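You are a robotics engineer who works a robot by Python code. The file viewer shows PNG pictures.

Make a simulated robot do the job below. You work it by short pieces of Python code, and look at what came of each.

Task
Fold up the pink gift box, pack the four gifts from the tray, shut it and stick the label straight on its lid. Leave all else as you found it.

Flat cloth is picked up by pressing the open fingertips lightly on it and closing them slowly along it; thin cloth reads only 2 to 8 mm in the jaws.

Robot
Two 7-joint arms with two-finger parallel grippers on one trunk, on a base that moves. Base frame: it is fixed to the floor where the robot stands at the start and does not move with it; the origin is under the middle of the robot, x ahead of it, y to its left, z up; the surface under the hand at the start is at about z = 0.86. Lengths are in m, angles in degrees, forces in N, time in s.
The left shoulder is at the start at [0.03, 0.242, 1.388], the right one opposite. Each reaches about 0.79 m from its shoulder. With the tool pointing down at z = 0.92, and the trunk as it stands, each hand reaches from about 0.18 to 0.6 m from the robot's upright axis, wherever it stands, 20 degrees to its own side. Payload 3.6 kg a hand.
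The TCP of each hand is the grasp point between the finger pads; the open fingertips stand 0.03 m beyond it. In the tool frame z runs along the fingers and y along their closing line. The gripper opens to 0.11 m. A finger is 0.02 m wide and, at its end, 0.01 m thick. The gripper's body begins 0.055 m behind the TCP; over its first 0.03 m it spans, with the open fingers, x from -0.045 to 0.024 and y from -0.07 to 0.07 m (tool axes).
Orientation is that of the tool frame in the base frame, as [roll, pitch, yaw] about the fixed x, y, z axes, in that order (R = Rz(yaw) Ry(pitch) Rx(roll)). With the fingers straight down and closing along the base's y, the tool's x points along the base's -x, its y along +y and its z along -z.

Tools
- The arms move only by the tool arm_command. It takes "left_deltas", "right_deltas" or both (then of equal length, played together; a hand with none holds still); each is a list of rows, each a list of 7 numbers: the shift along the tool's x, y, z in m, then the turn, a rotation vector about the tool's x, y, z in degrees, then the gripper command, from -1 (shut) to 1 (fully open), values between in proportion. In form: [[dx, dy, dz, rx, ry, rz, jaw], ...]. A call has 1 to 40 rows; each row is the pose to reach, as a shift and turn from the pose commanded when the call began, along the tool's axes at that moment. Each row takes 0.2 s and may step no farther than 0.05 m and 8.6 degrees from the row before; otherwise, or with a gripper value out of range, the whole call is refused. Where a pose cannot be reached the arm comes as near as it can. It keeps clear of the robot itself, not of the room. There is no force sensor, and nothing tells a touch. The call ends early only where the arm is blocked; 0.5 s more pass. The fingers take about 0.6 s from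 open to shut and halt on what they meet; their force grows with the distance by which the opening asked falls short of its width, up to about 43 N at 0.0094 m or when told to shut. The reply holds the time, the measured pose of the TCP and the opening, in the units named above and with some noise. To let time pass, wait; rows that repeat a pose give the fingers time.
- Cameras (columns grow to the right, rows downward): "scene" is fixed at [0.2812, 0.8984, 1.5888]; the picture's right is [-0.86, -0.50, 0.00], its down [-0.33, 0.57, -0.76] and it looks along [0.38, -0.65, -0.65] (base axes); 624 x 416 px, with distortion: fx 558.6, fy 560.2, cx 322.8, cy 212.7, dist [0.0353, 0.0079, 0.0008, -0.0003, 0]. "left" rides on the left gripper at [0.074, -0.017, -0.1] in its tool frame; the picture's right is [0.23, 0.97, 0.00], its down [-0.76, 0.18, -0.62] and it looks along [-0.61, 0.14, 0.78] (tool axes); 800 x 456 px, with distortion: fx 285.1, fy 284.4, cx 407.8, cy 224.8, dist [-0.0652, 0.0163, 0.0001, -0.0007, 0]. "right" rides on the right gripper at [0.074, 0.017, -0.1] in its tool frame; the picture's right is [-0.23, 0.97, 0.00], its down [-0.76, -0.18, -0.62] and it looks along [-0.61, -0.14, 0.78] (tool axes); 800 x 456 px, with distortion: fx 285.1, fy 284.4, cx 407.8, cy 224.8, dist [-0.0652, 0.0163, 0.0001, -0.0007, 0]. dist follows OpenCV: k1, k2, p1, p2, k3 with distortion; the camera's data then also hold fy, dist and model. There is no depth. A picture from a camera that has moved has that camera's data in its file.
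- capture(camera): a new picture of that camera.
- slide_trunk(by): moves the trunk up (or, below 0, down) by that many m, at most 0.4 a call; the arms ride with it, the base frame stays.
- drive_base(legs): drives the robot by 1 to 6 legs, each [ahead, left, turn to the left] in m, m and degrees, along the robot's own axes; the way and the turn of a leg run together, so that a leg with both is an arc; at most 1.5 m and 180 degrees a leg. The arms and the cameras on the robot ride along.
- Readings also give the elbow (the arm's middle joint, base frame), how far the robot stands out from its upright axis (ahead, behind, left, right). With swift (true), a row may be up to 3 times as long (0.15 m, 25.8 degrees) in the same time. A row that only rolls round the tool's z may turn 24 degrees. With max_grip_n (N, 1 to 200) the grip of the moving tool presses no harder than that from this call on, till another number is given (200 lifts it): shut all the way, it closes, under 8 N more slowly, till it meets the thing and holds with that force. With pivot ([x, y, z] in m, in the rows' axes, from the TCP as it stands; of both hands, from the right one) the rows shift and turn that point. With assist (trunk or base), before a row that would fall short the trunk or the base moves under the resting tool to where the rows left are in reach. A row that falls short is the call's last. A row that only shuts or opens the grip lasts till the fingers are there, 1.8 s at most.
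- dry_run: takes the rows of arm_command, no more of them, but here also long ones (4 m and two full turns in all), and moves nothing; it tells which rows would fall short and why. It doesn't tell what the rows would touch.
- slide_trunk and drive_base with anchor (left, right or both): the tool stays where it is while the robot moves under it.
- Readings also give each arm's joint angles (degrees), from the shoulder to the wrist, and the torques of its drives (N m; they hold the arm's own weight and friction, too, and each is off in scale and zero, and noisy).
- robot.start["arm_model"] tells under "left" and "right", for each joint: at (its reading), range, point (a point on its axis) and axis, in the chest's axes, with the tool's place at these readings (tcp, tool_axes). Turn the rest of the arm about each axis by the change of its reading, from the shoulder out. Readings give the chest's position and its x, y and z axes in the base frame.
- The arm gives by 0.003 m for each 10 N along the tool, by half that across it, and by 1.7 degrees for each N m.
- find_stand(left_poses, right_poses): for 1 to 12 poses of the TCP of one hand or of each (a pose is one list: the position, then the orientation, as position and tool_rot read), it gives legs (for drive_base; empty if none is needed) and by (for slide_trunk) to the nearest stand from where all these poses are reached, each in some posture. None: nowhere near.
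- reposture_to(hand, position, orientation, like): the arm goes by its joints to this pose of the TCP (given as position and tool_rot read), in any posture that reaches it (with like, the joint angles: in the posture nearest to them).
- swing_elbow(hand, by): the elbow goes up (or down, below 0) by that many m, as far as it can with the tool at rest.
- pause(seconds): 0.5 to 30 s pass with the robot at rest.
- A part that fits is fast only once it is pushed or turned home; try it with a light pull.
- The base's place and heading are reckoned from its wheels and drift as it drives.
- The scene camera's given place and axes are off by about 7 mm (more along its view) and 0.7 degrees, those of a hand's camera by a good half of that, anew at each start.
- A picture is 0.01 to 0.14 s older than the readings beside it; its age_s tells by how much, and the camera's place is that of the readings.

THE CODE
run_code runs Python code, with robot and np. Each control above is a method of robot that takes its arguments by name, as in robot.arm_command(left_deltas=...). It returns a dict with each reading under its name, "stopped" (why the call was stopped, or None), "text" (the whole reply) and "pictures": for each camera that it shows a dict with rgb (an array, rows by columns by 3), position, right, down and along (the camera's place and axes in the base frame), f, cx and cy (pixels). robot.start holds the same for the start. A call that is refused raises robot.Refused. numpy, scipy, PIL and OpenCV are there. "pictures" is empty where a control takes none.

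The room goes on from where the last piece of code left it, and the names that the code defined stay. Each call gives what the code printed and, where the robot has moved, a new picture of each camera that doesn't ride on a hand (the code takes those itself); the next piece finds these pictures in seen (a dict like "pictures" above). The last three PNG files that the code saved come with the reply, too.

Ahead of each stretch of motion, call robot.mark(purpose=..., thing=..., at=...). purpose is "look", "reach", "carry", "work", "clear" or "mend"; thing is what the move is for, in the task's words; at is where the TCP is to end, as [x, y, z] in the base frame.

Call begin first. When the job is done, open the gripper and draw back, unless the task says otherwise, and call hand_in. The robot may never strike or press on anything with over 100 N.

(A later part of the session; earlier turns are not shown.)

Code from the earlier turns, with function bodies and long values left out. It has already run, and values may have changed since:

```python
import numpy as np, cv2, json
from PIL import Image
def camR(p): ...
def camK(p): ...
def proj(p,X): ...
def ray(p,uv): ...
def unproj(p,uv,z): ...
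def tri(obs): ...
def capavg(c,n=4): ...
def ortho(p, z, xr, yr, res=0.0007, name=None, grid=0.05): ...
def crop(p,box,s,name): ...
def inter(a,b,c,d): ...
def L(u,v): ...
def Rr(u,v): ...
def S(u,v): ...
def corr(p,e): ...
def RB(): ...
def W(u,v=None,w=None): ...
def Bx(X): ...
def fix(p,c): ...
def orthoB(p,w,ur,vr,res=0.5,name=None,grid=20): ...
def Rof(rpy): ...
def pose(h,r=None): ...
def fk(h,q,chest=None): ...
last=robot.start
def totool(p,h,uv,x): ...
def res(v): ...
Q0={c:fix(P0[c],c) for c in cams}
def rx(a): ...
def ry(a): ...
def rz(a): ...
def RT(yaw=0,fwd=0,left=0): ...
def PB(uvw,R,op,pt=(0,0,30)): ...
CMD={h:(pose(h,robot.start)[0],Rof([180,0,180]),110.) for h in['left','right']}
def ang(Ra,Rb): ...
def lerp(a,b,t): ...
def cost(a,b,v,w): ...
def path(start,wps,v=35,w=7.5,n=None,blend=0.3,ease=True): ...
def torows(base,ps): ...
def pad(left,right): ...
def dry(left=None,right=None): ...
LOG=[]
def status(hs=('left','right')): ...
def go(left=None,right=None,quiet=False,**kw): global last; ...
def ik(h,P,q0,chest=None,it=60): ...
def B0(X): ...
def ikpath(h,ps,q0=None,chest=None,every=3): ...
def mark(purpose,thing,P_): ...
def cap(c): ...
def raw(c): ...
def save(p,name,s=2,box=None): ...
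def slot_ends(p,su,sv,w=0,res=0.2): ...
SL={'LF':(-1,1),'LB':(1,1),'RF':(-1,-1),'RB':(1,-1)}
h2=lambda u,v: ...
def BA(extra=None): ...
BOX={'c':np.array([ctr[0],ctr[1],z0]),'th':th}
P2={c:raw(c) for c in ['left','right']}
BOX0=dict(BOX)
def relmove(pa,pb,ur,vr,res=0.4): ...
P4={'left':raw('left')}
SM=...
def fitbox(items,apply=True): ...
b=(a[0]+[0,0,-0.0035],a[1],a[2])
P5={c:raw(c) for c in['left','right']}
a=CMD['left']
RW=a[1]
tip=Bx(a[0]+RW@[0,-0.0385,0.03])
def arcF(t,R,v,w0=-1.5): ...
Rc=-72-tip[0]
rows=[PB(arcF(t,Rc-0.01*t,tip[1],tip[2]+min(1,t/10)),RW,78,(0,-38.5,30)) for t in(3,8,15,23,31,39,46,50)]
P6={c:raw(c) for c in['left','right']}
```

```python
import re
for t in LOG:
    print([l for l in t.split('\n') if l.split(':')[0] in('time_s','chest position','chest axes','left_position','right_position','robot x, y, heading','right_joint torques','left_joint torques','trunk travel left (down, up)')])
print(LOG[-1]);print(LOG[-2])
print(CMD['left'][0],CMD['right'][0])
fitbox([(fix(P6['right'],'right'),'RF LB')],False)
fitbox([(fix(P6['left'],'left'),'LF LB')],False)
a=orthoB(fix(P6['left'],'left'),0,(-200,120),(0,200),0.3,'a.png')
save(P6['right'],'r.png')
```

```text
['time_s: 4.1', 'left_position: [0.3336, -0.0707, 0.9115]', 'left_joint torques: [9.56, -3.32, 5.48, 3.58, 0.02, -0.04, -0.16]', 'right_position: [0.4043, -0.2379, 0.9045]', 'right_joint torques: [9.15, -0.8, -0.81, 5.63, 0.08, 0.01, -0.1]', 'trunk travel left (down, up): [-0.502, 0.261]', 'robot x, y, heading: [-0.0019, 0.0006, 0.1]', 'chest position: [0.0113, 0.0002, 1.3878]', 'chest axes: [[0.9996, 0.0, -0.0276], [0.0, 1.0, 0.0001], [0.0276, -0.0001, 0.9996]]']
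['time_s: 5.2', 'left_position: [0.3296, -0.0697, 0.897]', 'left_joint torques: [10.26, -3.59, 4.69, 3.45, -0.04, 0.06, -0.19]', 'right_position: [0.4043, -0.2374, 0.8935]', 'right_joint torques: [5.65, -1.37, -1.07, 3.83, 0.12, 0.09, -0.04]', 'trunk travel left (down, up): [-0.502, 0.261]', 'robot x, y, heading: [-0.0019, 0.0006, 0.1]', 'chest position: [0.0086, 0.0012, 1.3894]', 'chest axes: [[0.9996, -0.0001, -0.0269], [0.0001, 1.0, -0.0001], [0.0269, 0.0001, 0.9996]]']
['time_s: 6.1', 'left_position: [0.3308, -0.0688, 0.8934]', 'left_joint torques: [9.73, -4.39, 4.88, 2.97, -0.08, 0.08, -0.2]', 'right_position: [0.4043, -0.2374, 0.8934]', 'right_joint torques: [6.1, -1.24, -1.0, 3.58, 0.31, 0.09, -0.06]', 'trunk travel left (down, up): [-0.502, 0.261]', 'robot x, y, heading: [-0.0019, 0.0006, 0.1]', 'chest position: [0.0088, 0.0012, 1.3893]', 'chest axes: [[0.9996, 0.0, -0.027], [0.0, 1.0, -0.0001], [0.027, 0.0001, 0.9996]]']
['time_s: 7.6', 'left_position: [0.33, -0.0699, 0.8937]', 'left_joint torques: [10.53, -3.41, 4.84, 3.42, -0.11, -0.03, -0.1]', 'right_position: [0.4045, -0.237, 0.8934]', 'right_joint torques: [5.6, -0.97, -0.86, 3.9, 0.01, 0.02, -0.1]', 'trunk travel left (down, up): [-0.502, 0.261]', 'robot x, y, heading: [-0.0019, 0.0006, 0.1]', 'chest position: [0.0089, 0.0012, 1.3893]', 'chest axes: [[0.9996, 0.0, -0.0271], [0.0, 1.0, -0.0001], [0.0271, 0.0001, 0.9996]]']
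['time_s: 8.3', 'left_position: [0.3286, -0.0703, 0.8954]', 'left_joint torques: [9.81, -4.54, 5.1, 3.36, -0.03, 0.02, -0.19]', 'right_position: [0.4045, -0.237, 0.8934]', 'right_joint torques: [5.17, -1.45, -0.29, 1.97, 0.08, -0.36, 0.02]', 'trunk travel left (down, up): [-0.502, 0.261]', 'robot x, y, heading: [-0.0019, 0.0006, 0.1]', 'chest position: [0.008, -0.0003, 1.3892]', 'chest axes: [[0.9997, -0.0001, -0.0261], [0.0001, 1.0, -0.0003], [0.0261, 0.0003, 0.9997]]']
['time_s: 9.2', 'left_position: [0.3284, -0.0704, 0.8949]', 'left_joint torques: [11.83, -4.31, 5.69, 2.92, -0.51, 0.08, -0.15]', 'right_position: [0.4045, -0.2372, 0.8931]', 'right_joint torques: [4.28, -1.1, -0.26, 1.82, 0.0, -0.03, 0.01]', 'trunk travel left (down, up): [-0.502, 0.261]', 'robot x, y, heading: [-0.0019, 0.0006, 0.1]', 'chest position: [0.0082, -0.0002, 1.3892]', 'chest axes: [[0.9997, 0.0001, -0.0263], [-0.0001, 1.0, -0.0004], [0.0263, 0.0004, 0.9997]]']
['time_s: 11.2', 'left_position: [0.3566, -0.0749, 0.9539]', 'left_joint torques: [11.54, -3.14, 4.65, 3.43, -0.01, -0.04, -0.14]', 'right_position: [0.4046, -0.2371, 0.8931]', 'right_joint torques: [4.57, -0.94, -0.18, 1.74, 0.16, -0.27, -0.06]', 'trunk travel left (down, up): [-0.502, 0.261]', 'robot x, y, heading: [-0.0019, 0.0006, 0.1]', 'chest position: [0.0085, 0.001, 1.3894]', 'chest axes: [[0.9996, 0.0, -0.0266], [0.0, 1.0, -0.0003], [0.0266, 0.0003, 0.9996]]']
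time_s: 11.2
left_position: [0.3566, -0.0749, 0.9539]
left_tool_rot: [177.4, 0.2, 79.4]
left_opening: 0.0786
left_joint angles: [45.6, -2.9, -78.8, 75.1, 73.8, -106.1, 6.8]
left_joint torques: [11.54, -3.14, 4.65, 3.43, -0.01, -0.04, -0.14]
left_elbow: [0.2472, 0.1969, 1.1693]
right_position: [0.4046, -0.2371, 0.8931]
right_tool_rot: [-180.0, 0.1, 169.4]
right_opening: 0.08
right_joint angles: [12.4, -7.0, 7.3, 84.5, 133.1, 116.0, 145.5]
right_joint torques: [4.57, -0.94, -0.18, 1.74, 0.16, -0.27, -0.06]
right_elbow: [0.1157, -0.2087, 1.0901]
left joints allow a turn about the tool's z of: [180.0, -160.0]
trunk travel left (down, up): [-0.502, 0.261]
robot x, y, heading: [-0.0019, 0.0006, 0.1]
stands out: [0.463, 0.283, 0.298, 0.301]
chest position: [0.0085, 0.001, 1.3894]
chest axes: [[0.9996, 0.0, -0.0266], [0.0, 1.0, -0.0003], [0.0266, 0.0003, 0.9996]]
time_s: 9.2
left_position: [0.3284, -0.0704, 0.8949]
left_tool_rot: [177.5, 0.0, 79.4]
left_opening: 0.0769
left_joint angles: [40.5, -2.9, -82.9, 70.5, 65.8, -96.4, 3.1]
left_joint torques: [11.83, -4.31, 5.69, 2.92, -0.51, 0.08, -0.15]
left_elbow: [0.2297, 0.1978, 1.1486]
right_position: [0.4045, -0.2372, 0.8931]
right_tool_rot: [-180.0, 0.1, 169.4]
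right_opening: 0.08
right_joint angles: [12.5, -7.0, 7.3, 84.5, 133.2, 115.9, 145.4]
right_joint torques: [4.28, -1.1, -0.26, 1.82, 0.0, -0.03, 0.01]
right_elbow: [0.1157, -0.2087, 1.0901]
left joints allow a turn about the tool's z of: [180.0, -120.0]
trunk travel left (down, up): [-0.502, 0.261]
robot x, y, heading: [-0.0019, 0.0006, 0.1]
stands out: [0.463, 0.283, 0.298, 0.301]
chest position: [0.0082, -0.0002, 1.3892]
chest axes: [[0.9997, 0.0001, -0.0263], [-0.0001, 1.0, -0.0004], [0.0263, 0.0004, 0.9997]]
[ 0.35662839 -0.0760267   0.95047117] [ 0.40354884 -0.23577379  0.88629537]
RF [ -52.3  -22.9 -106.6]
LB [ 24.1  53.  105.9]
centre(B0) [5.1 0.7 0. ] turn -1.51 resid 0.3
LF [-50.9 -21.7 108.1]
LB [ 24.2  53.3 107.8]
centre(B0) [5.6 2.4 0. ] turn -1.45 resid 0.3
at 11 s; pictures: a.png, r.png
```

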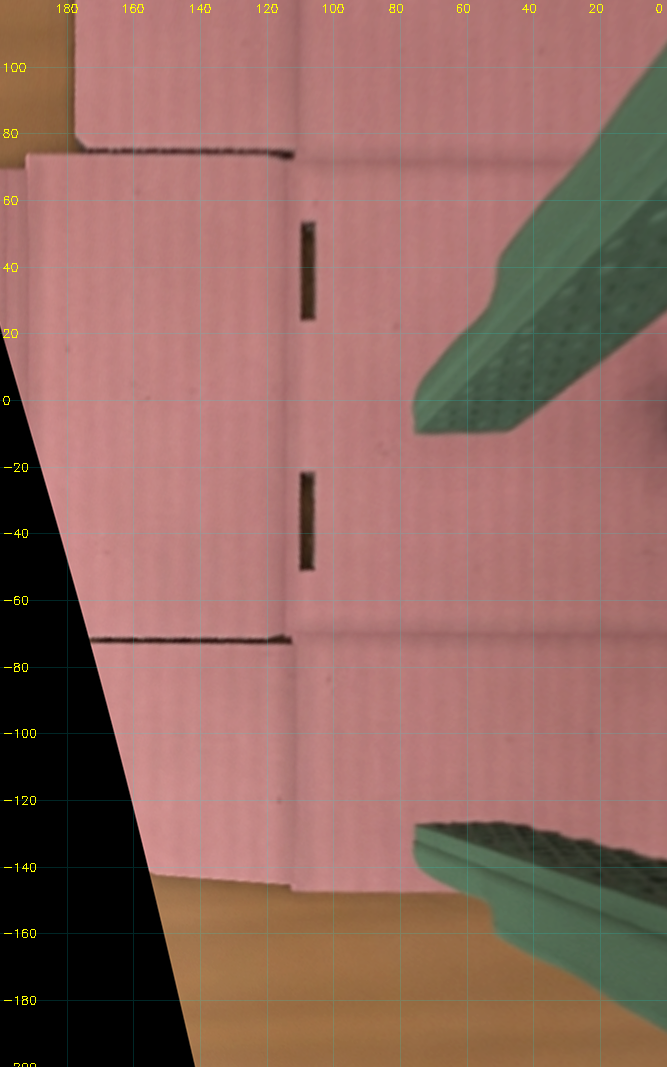

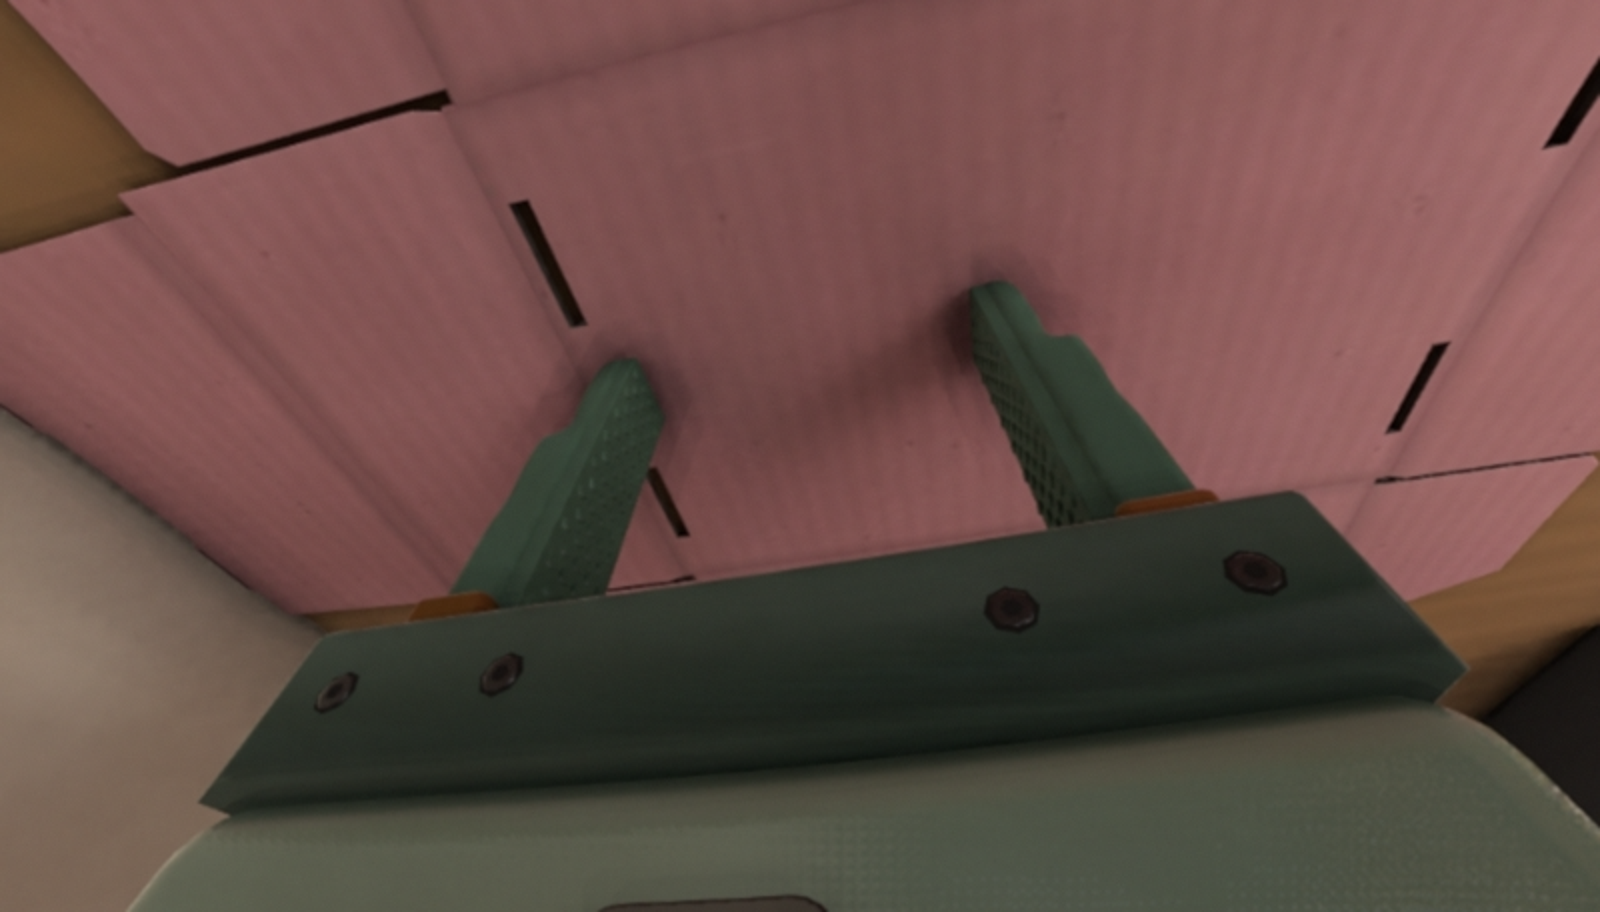

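```python
fitbox([(fix(P6['right'],'right'),'RF LB'),(fix(P6['left'],'left'),'LF LB')])
RW=RT(-90,fwd=2.3);PT=(0,-39.3,30)
rows=path(CMD['left'],[PB([-153,92,25],RW,78,PT),PB([-153,92,-5.8],RW,78,PT)],v=22)
mark('mend','pink gift box: front wall edge',rows[-1])
go(rows)
def pt_now(h,pt): t,R=pose(h);return Bx(t+R@(np.array(pt)/1000)).round(1)
print(pt_now('left',PT))
P7={'left':raw('left')}
fitbox([(fix(P7['left'],'left'),'LF LB')],False)
save(P7['left'],'l.png',5,(240,80,560,260))
```

```text
RF [ -52.3  -22.9 -106.6]
LB [ 24.1  53.  105.9]
LF [-50.9 -21.7 108.1]
LB [ 24.2  53.3 107.8]
centre(B0) [5.3 1.6 0. ] turn -1.55 resid 1.0
left: tip [-113.5   92.9   -1.6] err(mm,box) [0.2 0.8 2.6] rot err [ 0.2  -0.   -0.16] open 78.5/78.0 elbow0 [-255.  343.  285.]
   q [40.1, -2.6, -83.0, 70.9, 65.6, -96.5, 1.6] tq [7.69, -2.71, 3.98, 2.47, -0.15, 0.23, -0.18]
[-152.8   93.    -3.2]
LF [-53.3 -24.3 107. ]
LB [ 21.3  50.1 107. ]
centre(B0) [3.7 2.  0. ] turn -1.57 resid 0.5
at 13 s; pictures: scene, l.png
```

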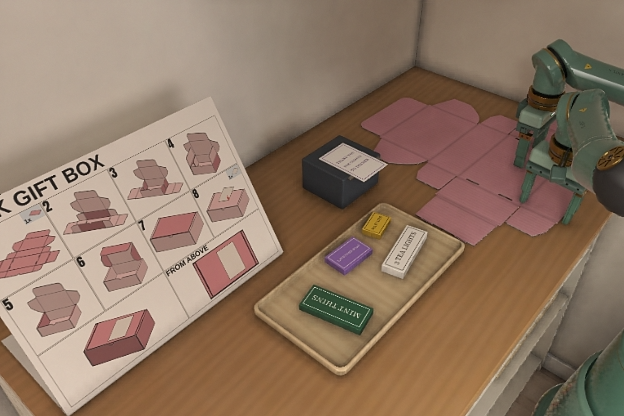

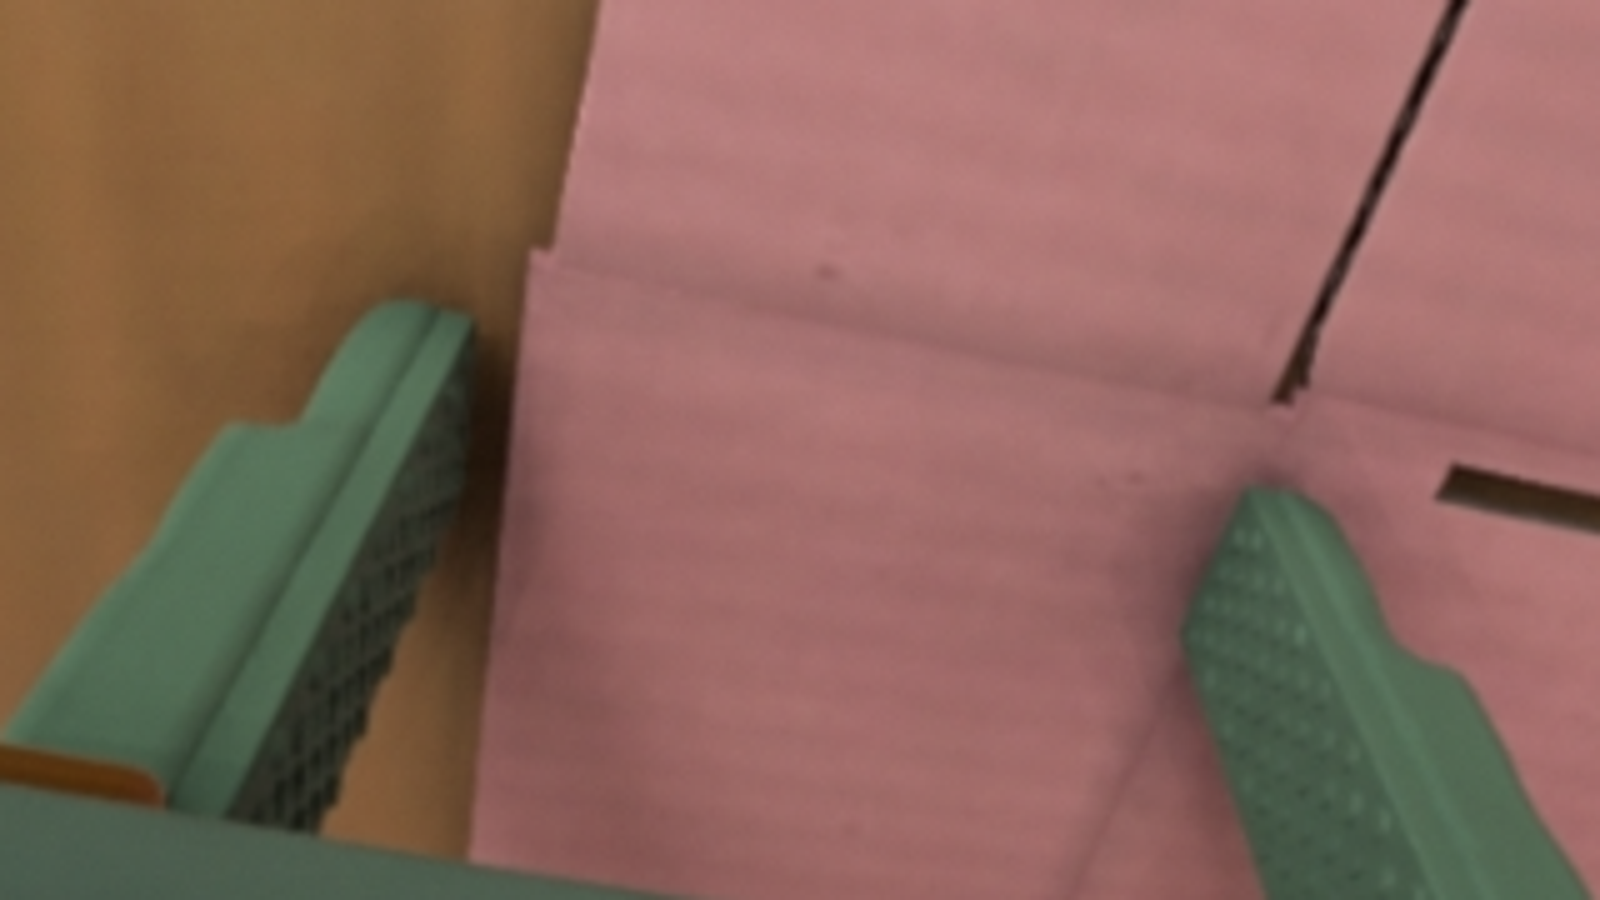

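```python
rows=[PB([-150,92,-5.2],RW,78,PT),PB([-147.2,92,-4.9],RW,78,PT),PB([-145.8,92,-4.8],RW,78,PT)]
rows+=[PB(arcF(t,73.8,92,-4.5),RW,78,PT) for t in(1.5,4.5,9,14)]
mark('work','pink gift box: raise the front wall',rows[-1])
go(rows)
print(pt_now('left',PT))
P8={'left':raw('left')}
fitbox([(fix(P8['left'],'left'),'LF LB')],False)
save(P8['left'],'l.png',3,(200,0,733,300));save(raw('scene'),'s.png',6,(460,130,624,260))
```

```text
left: tip [-106.1   93.3   15.2] err(mm,box) [-1.8  1.2  0.3] rot err [ 0.2  -0.1  -0.06] open 78.6/78.0 elbow0 [-249.  344.  291.]
   q [41.4, -2.4, -81.8, 72.8, 67.7, -99.5, 2.9] tq [10.88, -4.96, 5.18, 2.96, 0.0, 0.09, -0.21]
[-145.3   93.4   13.6]
LF [-51.2 -22.  106.5]
LB [ 23.6  52.6 106.2]
centre(B0) [5.6 1.3 0. ] turn -1.74 resid 0.5
at 14 s; pictures: scene, l.png, s.png
```

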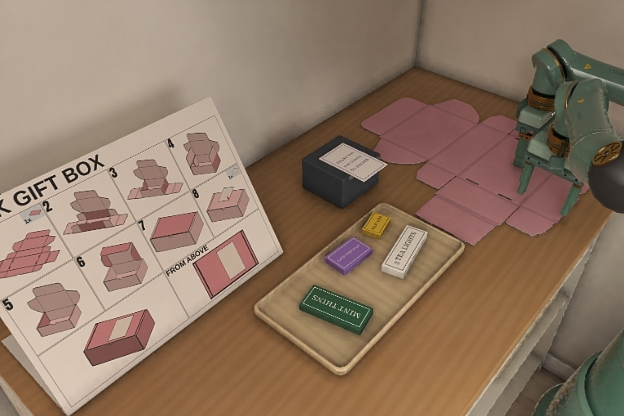

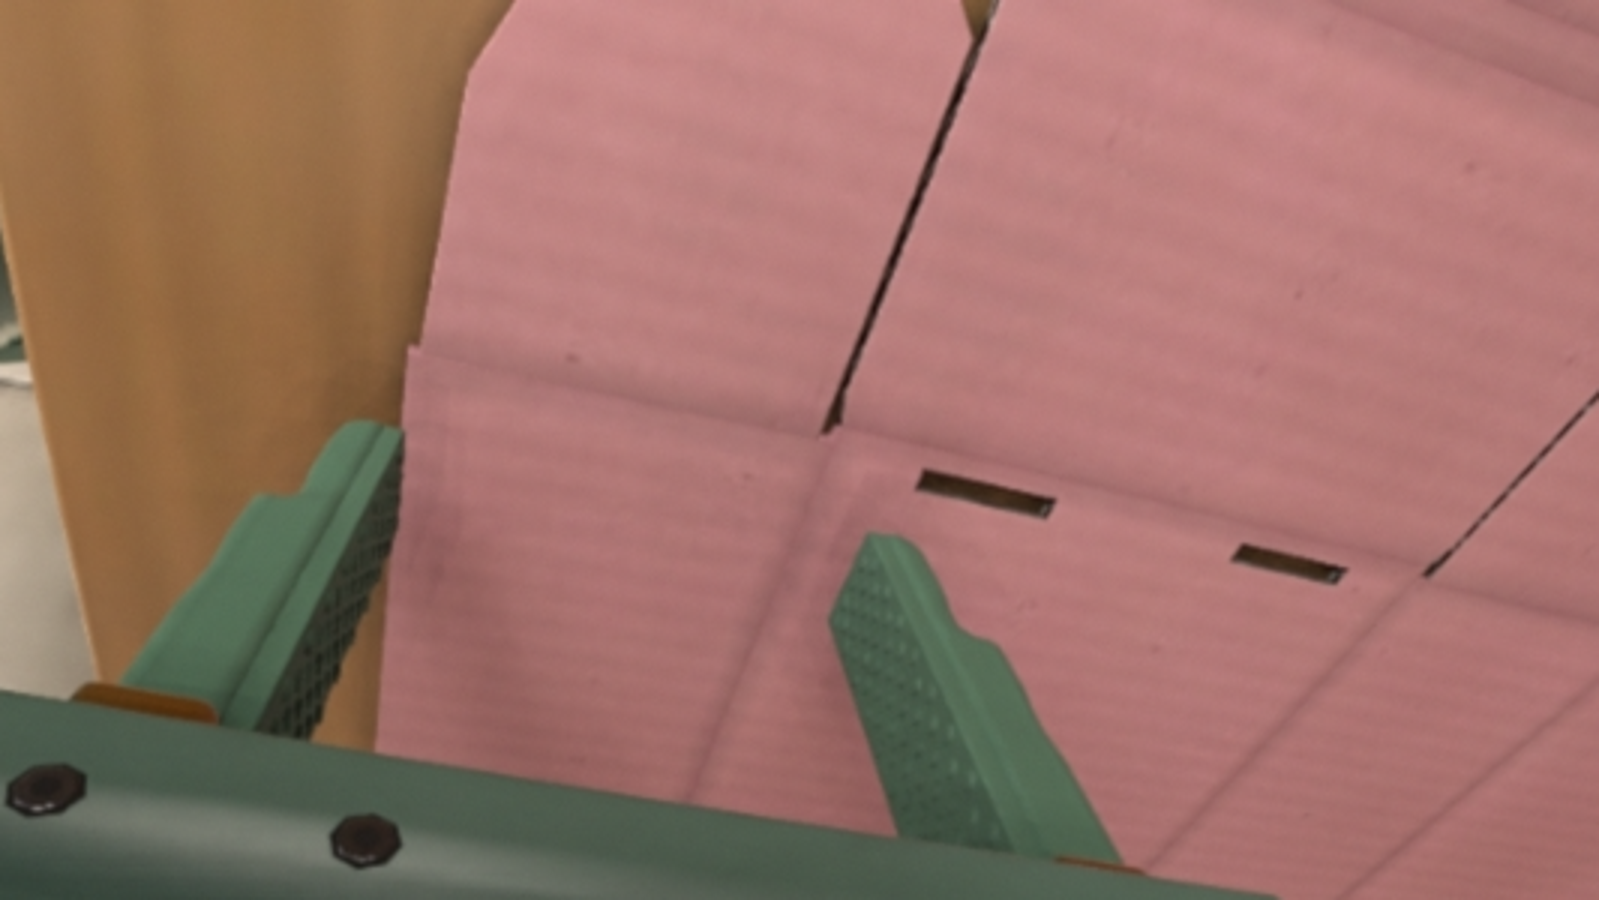

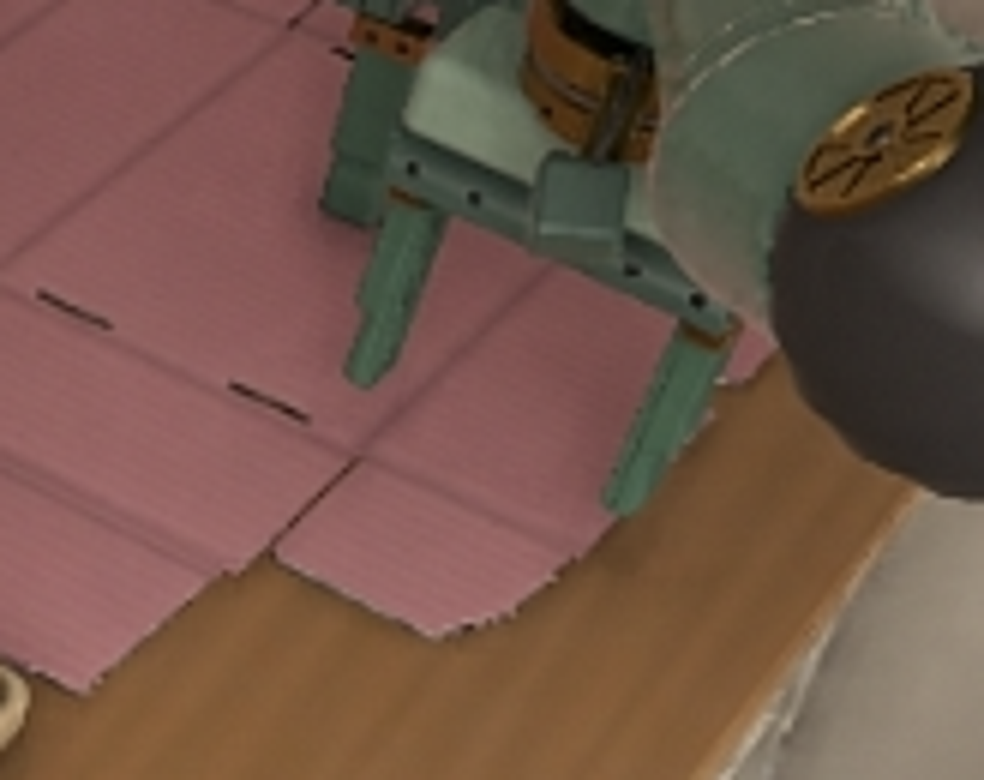

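```python
rows=[PB([-150,92,9],RW,78,PT),PB([-153,92,0],RW,78,PT),PB([-152.5,92,-5],RW,78,PT),PB([-149.5,92,-5.3],RW,78,PT),PB([-146,92,-5],RW,78,PT),PB([-143,92,-4.8],RW,78,PT)]
mark('mend','pink gift box: front wall edge',rows[-1])
go(rows);status(['right'])
print(pt_now('left',PT))
P9={'left':raw('left'),'right':raw('right')}
fitbox([(fix(P9['left'],'left'),'LF LB')],False);fitbox([(fix(P9['right'],'right'),'RF LB')],False)
save(P9['left'],'l.png',5,(240,80,560,260))
def jac(h):
    t,R,pts,ax=fk(h,last[h+'_joint angles']);return t,R,pts,ax
t,R,pts,ax=jac('left');f=t+R@np.array(PT)/1000
print('torque per N pushing +u',(np.cross(ax,f-pts)@RB()[:,0]).round(3),'up',(np.cross(ax,f-pts)@RB()[:,2]).round(3))
```

```text
left: tip [-108.1   92.8   -1.1] err(mm,box) [-4.1  0.8  2.1] rot err [ 0.1   0.5  -0.26] open 79.2/78.0 elbow0 [-251.  338.  289.]
   q [40.5, -3.4, -82.3, 68.9, 66.0, -96.0, -0.1] tq [13.18, -3.83, 6.5, 2.4, -1.21, 0.21, -0.09]
right: tip [ -2.  -56.7  -0.2] err(mm,box) [ 1.7 -1.   6.8] rot err [ 0.01 -0.2  -0.11] open 80.0/80.0 elbow0 [-288.  -80.  227.]
   q [12.5, -7.0, 7.4, 84.4, 133.3, 115.6, 145.6] tq [3.52, -1.12, -0.69, 1.81, 0.1, 0.32, -0.13]
[-147.4   93.    -2.3]
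LF [-50.3 -20.7 107.8]
LB [ 25.7  55.1 107.5]
centre(B0) [7.3 2.6 0. ] turn -1.77 resid 0.5
RF [ -51.8  -22.8 -106. ]
LB [ 24.   52.5 103.6]
centre(B0) [5.7 0.4 0. ] turn -1.89 resid 1.6
torque per N pushing +u [ 0.515  0.065  0.225 -0.061 -0.191 -0.001 -0.   ] up [ 0.267 -0.236  0.175  0.207  0.027 -0.001 -0.   ]
at 16 s; pictures: scene, l.png
```

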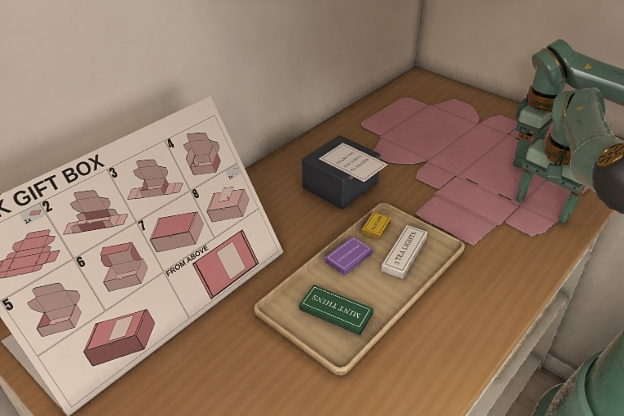

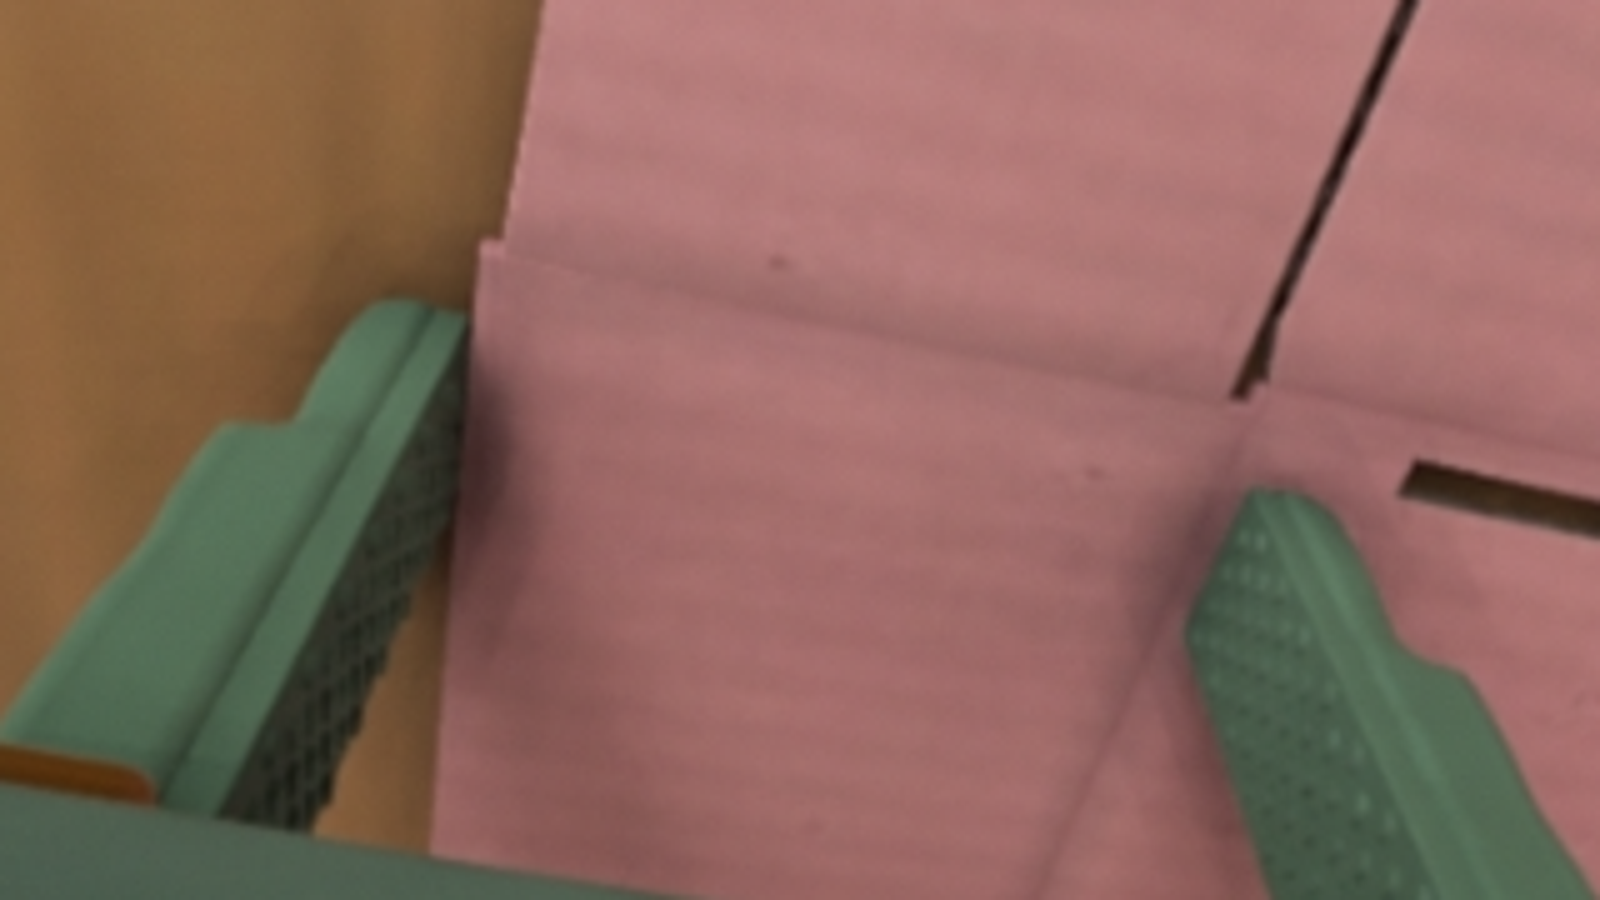

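```python
rows=[PB(arcF(t,70.6,92,-4.8),RW,78,PT) for t in(2,5,9,13)]
mark('work','pink gift box: raise the front wall',rows[-1])
go(rows)
print(pt_now('left',PT))
P10={'left':raw('left')}
fitbox([(fix(P10['left'],'left'),'LF LB')],False)
save(P10['left'],'l.png',3,(200,0,733,300));save(raw('scene'),'s.png',6,(460,130,624,260))
```

```text
left: tip [-101.3   93.1   14.4] err(mm,box) [0.1 1.  1.8] rot err [ 0.2  -0.1  -0.16] open 78.6/78.0 elbow0 [-248.  341.  289.]
   q [41.5, -2.9, -81.5, 71.5, 67.5, -99.0, 1.9] tq [10.14, -3.24, 5.07, 3.67, -0.14, 0.02, -0.1]
[-140.6   93.2   12.8]
LF [-49.5 -20.2 106.6]
LB [ 25.7  54.8 105.7]
centre(B0) [6.9 1.1 0. ] turn -2.11 resid 0.3
at 17 s; pictures: scene, l.png, s.png
```

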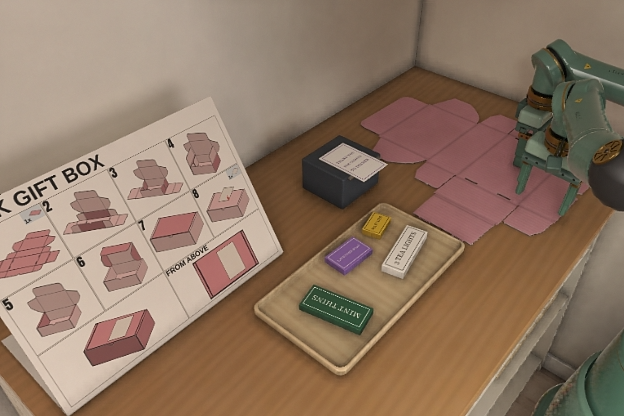

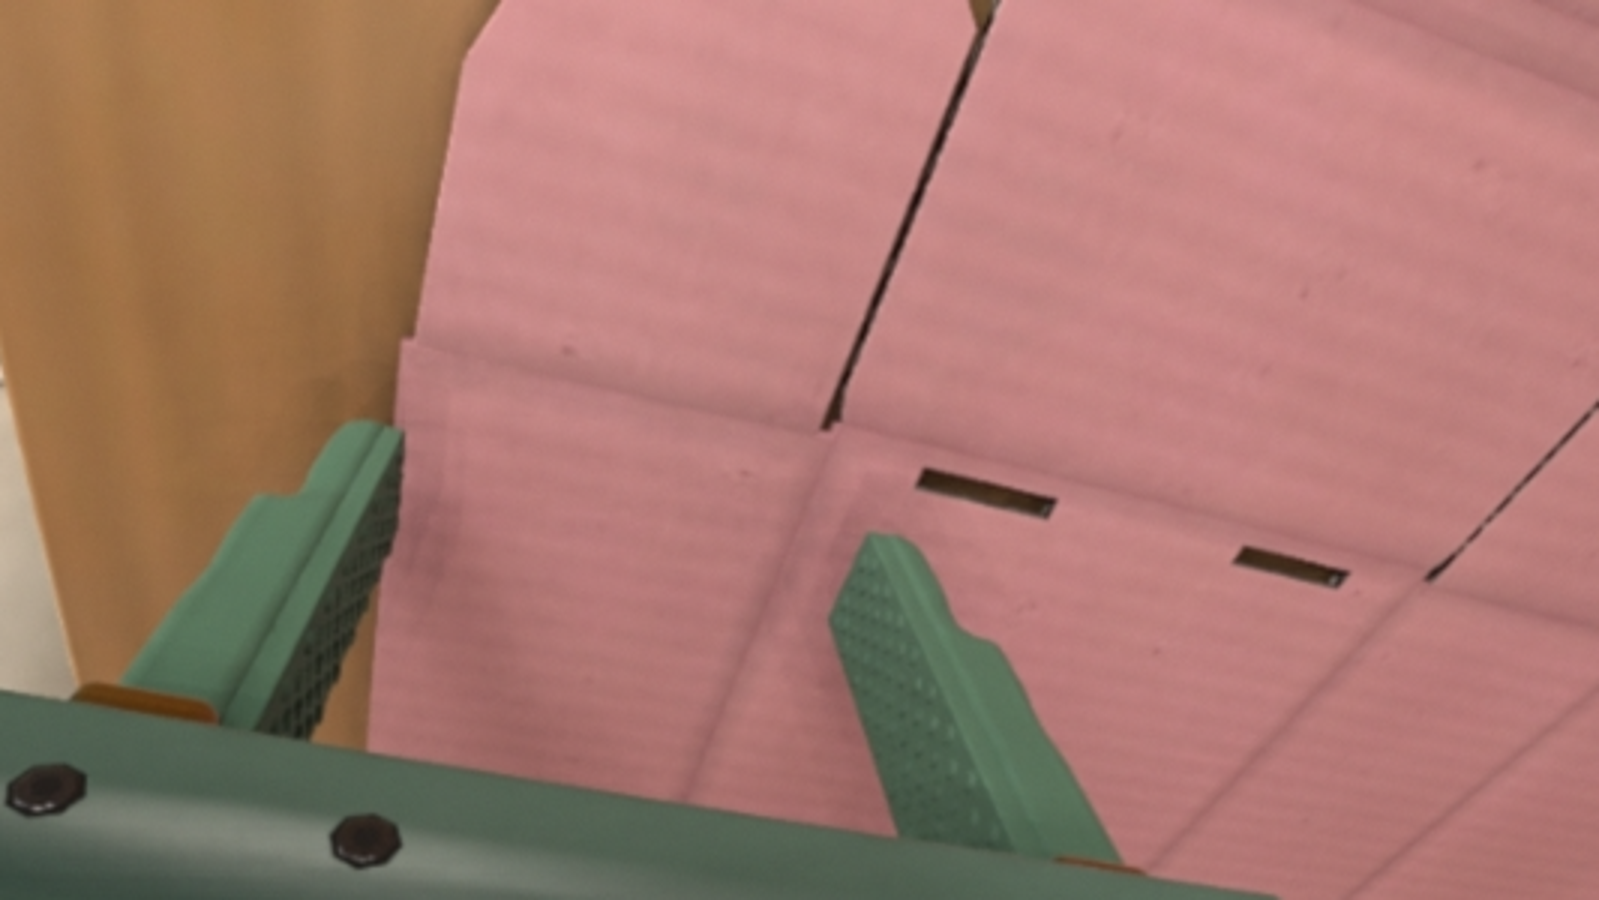

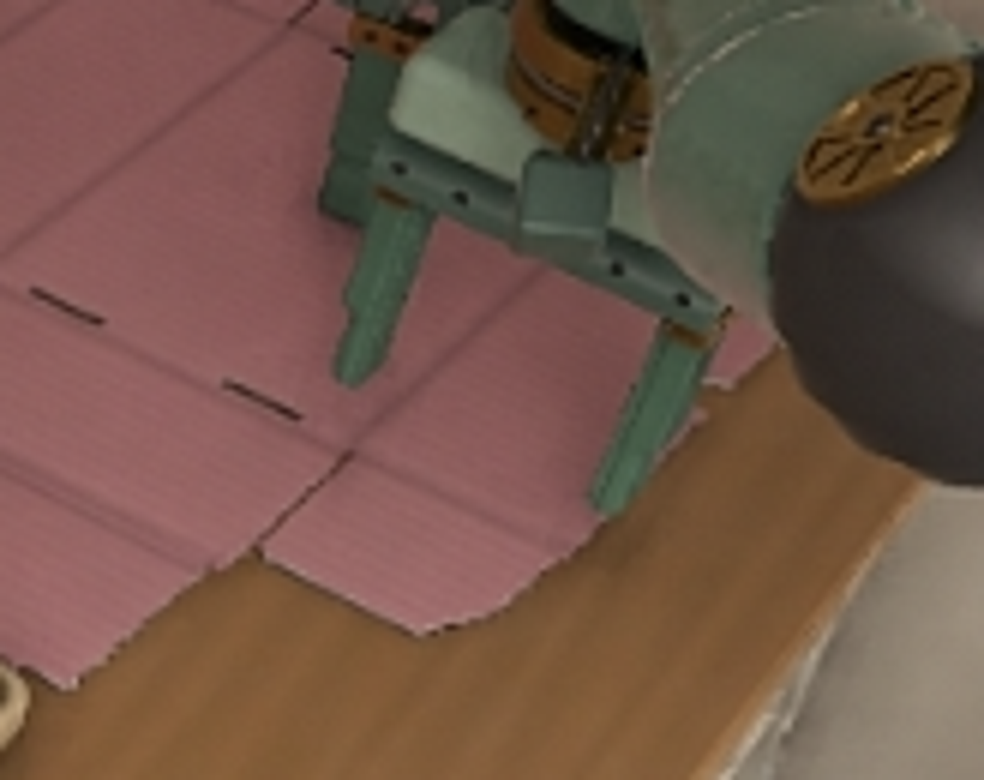

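```python
P10['right']=raw('right')
fitbox([(fix(P10['left'],'left'),'LF LB'),(fix(P10['right'],'right'),'RF LB')])
# table edge in B0
pl=fix(P6['left'],'left')
print('table edge',B0(unproj(pl,[h2(378,0),h2(418,230),h2(458,445)],0.8612)).round(1))
print('tray',B0(unproj(Q0['left'],[h2(975,368),h2(1100,415),h2(1340,533),h2(900,455),h2(850,528)],0.8612+0.016)).round(1))
def boxframe(u,v,turn): return {'c':BOX0['c']+rz(np.degrees(BOX0['th']))@np.array([u,v,0])/1000,'th':BOX0['th']+np.radians(turn)}
def carry(P_,old,new,dz=0):
    Rr_=rz(np.degrees(new['th']-old['th']));return (new['c']+Rr_@(P_[0]-old['c'])+[0,0,dz/1000],Rr_@P_[1],P_[2])
old=dict(BOX);new=boxframe(-80,9,0)
a=CMD['right'];a1=(a[0]+[0,0,0.0035],a[1],a[2]);b1=carry(a1,old,new);b=carry(a,old,new)
BOX.update(new)
RW=RT(-90,fwd=15);PT=(0,-53,30)
wl=[PB([-160,88,25],RW,106,PT),PB([-156,88,-12],RW,106,PT)]
print(dry([wl[0],wl[1]],[b1,b1]))
for f in(20,25,30,40): print(f,dry([PB([-156,88,-12],RT(-90,fwd=f),106,PT)],[b1]))
BOX.update(old)
```

```text
LF [-49.5 -20.2 106.6]
LB [ 25.7  54.8 105.7]
RF [ -51.2  -21.8 -105.5]
LB [ 26.8  55.5 106.1]
centre(B0) [7.3 1.4 0. ] turn -2.08 resid 0.8
table edge [[-203.6  144.7   -2.1]
 [-203.8   82.4   -2.1]
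 [-204.   -10.1   -2.1]]
tray [[-50.5 294.4  13.9]
 [-54.2 383.9  13.9]
 [-45.1 633.2  13.9]
 [ 23.  286.2  13.9]
 [ 96.1 286.3  13.9]]
every row is in reach
20 every row is in reach
25 every row is in reach
30 left hand would fall short: row 1 (row 1: the arm would meet the robot's body; short by 0.004 m and 1.0 degrees; the last pose is in reach with the trunk moved by 0.05 m; with assist the robot looks for a place from which the rows are in reach)
40 left hand would fall short: row 1 (row 1: the arm would meet the robot's body; short by 0.022 m and 7.0 degrees; the last pose is in reach with the trunk moved by 0.05 m; with assist the robot looks for a place from which the rows are in reach)
at 17 s; pictures: scene
```

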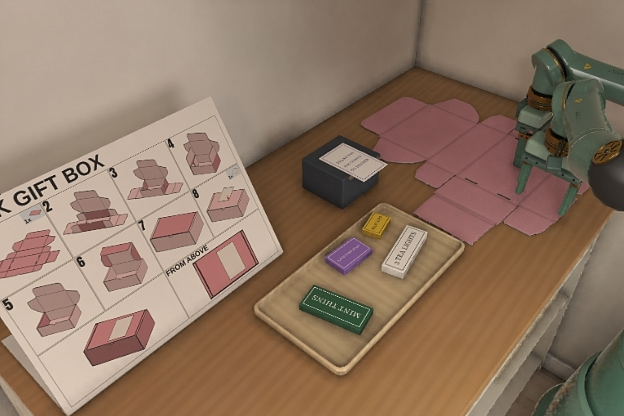

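```python
new=boxframe(-80,5,0)
a=CMD['right'];a1=(a[0]+[0,0,0.003],a[1],a[2]);b1=carry(a1,old,new)
BOX.update(new)
RW=RT(-90,fwd=20);PT=(0,-53,30)
hr=[a1]+path(a1,[b1],n=8)
hl=path(CMD['left'],[PB([-120,88,28],RT(-90,fwd=12),100,(0,-50,30)),PB([-161,88,12],RW,106,PT)],n=9)
print(dry(hl,hr))
mark('carry','pink gift box: slide the front wall over the table edge',b1)
go(hl,hr)
P11={c:raw(c) for c in['left','right']}
save(P11['left'],'l.png')
fitbox([(fix(P11['right'],'right'),'RF LB')],False)
fitbox([(fix(P11['left'],'left'),'LF LB')],False)
```

```text
every row is in reach
left: tip [-111.2   89.4   31.4] err(mm,box) [0.1 1.4 1.3] rot err [-0.1   0.2   0.09] open 105.4/106.0 elbow0 [-305.  382.  252.]
   q [31.1, 6.2, -93.7, 101.0, 45.0, -110.2, 30.1] tq [6.02, -2.58, 4.45, 3.74, -0.21, -0.07, -0.2]
right: tip [ -5.3 -56.3   0.4] err(mm,box) [-0.3 -0.7  4.4] rot err [ 0.02 -0.5  -0.19] open 80.0/80.0 elbow0 [-371. -107.  212.]
   q [-3.7, -3.5, -1.4, 102.4, 135.6, 119.5, 148.8] tq [1.56, -0.53, -0.45, 2.23, 0.07, 0.48, -0.07]
RF [ -59.   -17.1 -108.1]
LB [ 18.2  47.4 104.2]
centre(B0) [-82.6   3.    0. ] turn 1.0 resid 6.9
LF [-59.  -17.1 112.8]
LB [ 17.   44.6 105.6]
centre(B0) [-93.   8.   0.] turn -5.01 resid 9.8
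at 19 s; pictures: scene, l.png
```

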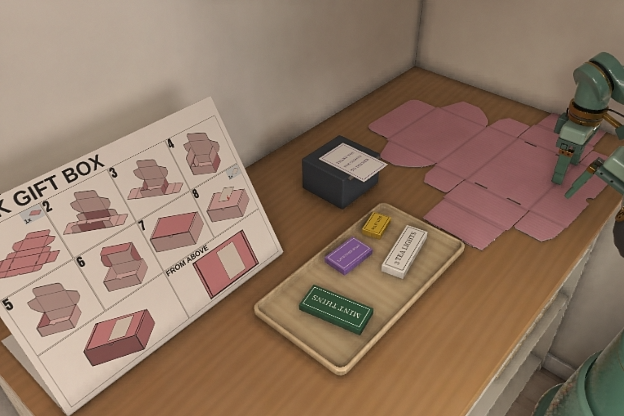

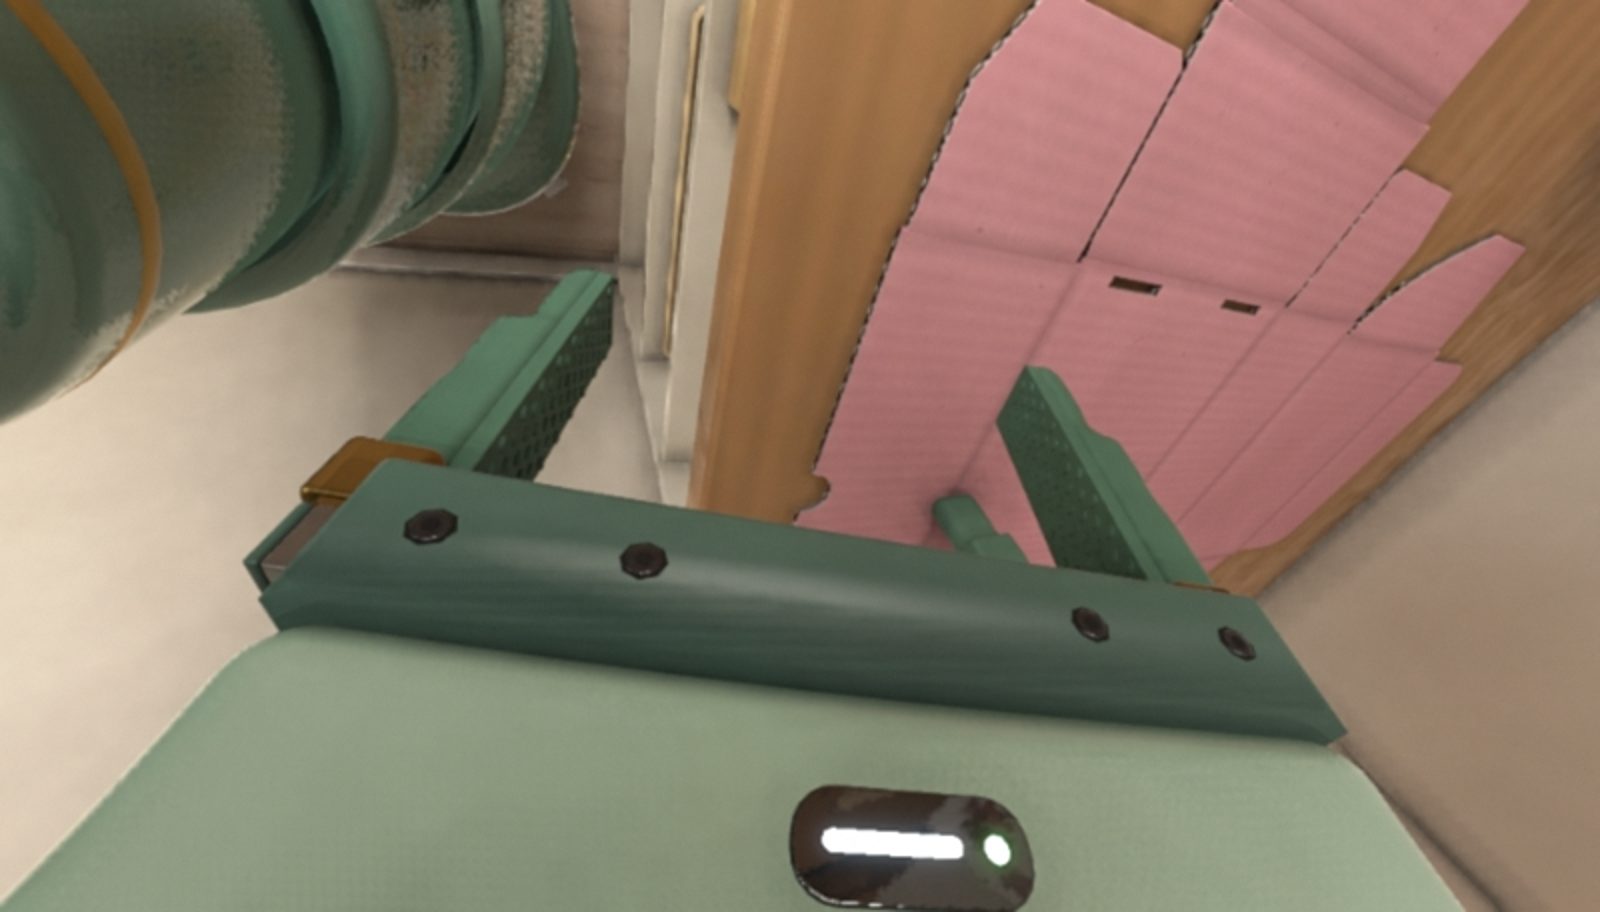

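```python
BOX.update(boxframe(0,0,0))
orthoB(fix(P11['scene'] if 'scene' in P11 else raw('scene'),'scene'),0,(-240,400),(-320,360),0.55,'a.png')
a=orthoB(fix(P11['left'],'left'),0,(-230,120),(-100,250),0.4);b=orthoB(fix(P11['right'],'right'),0,(-230,120),(-290,130),0.4)
Image.fromarray(np.hstack([a,b])).save('b.png')
save(P11['right'],'r.png')
```

```text
at 19 s; pictures: a.png, b.png, r.png
```

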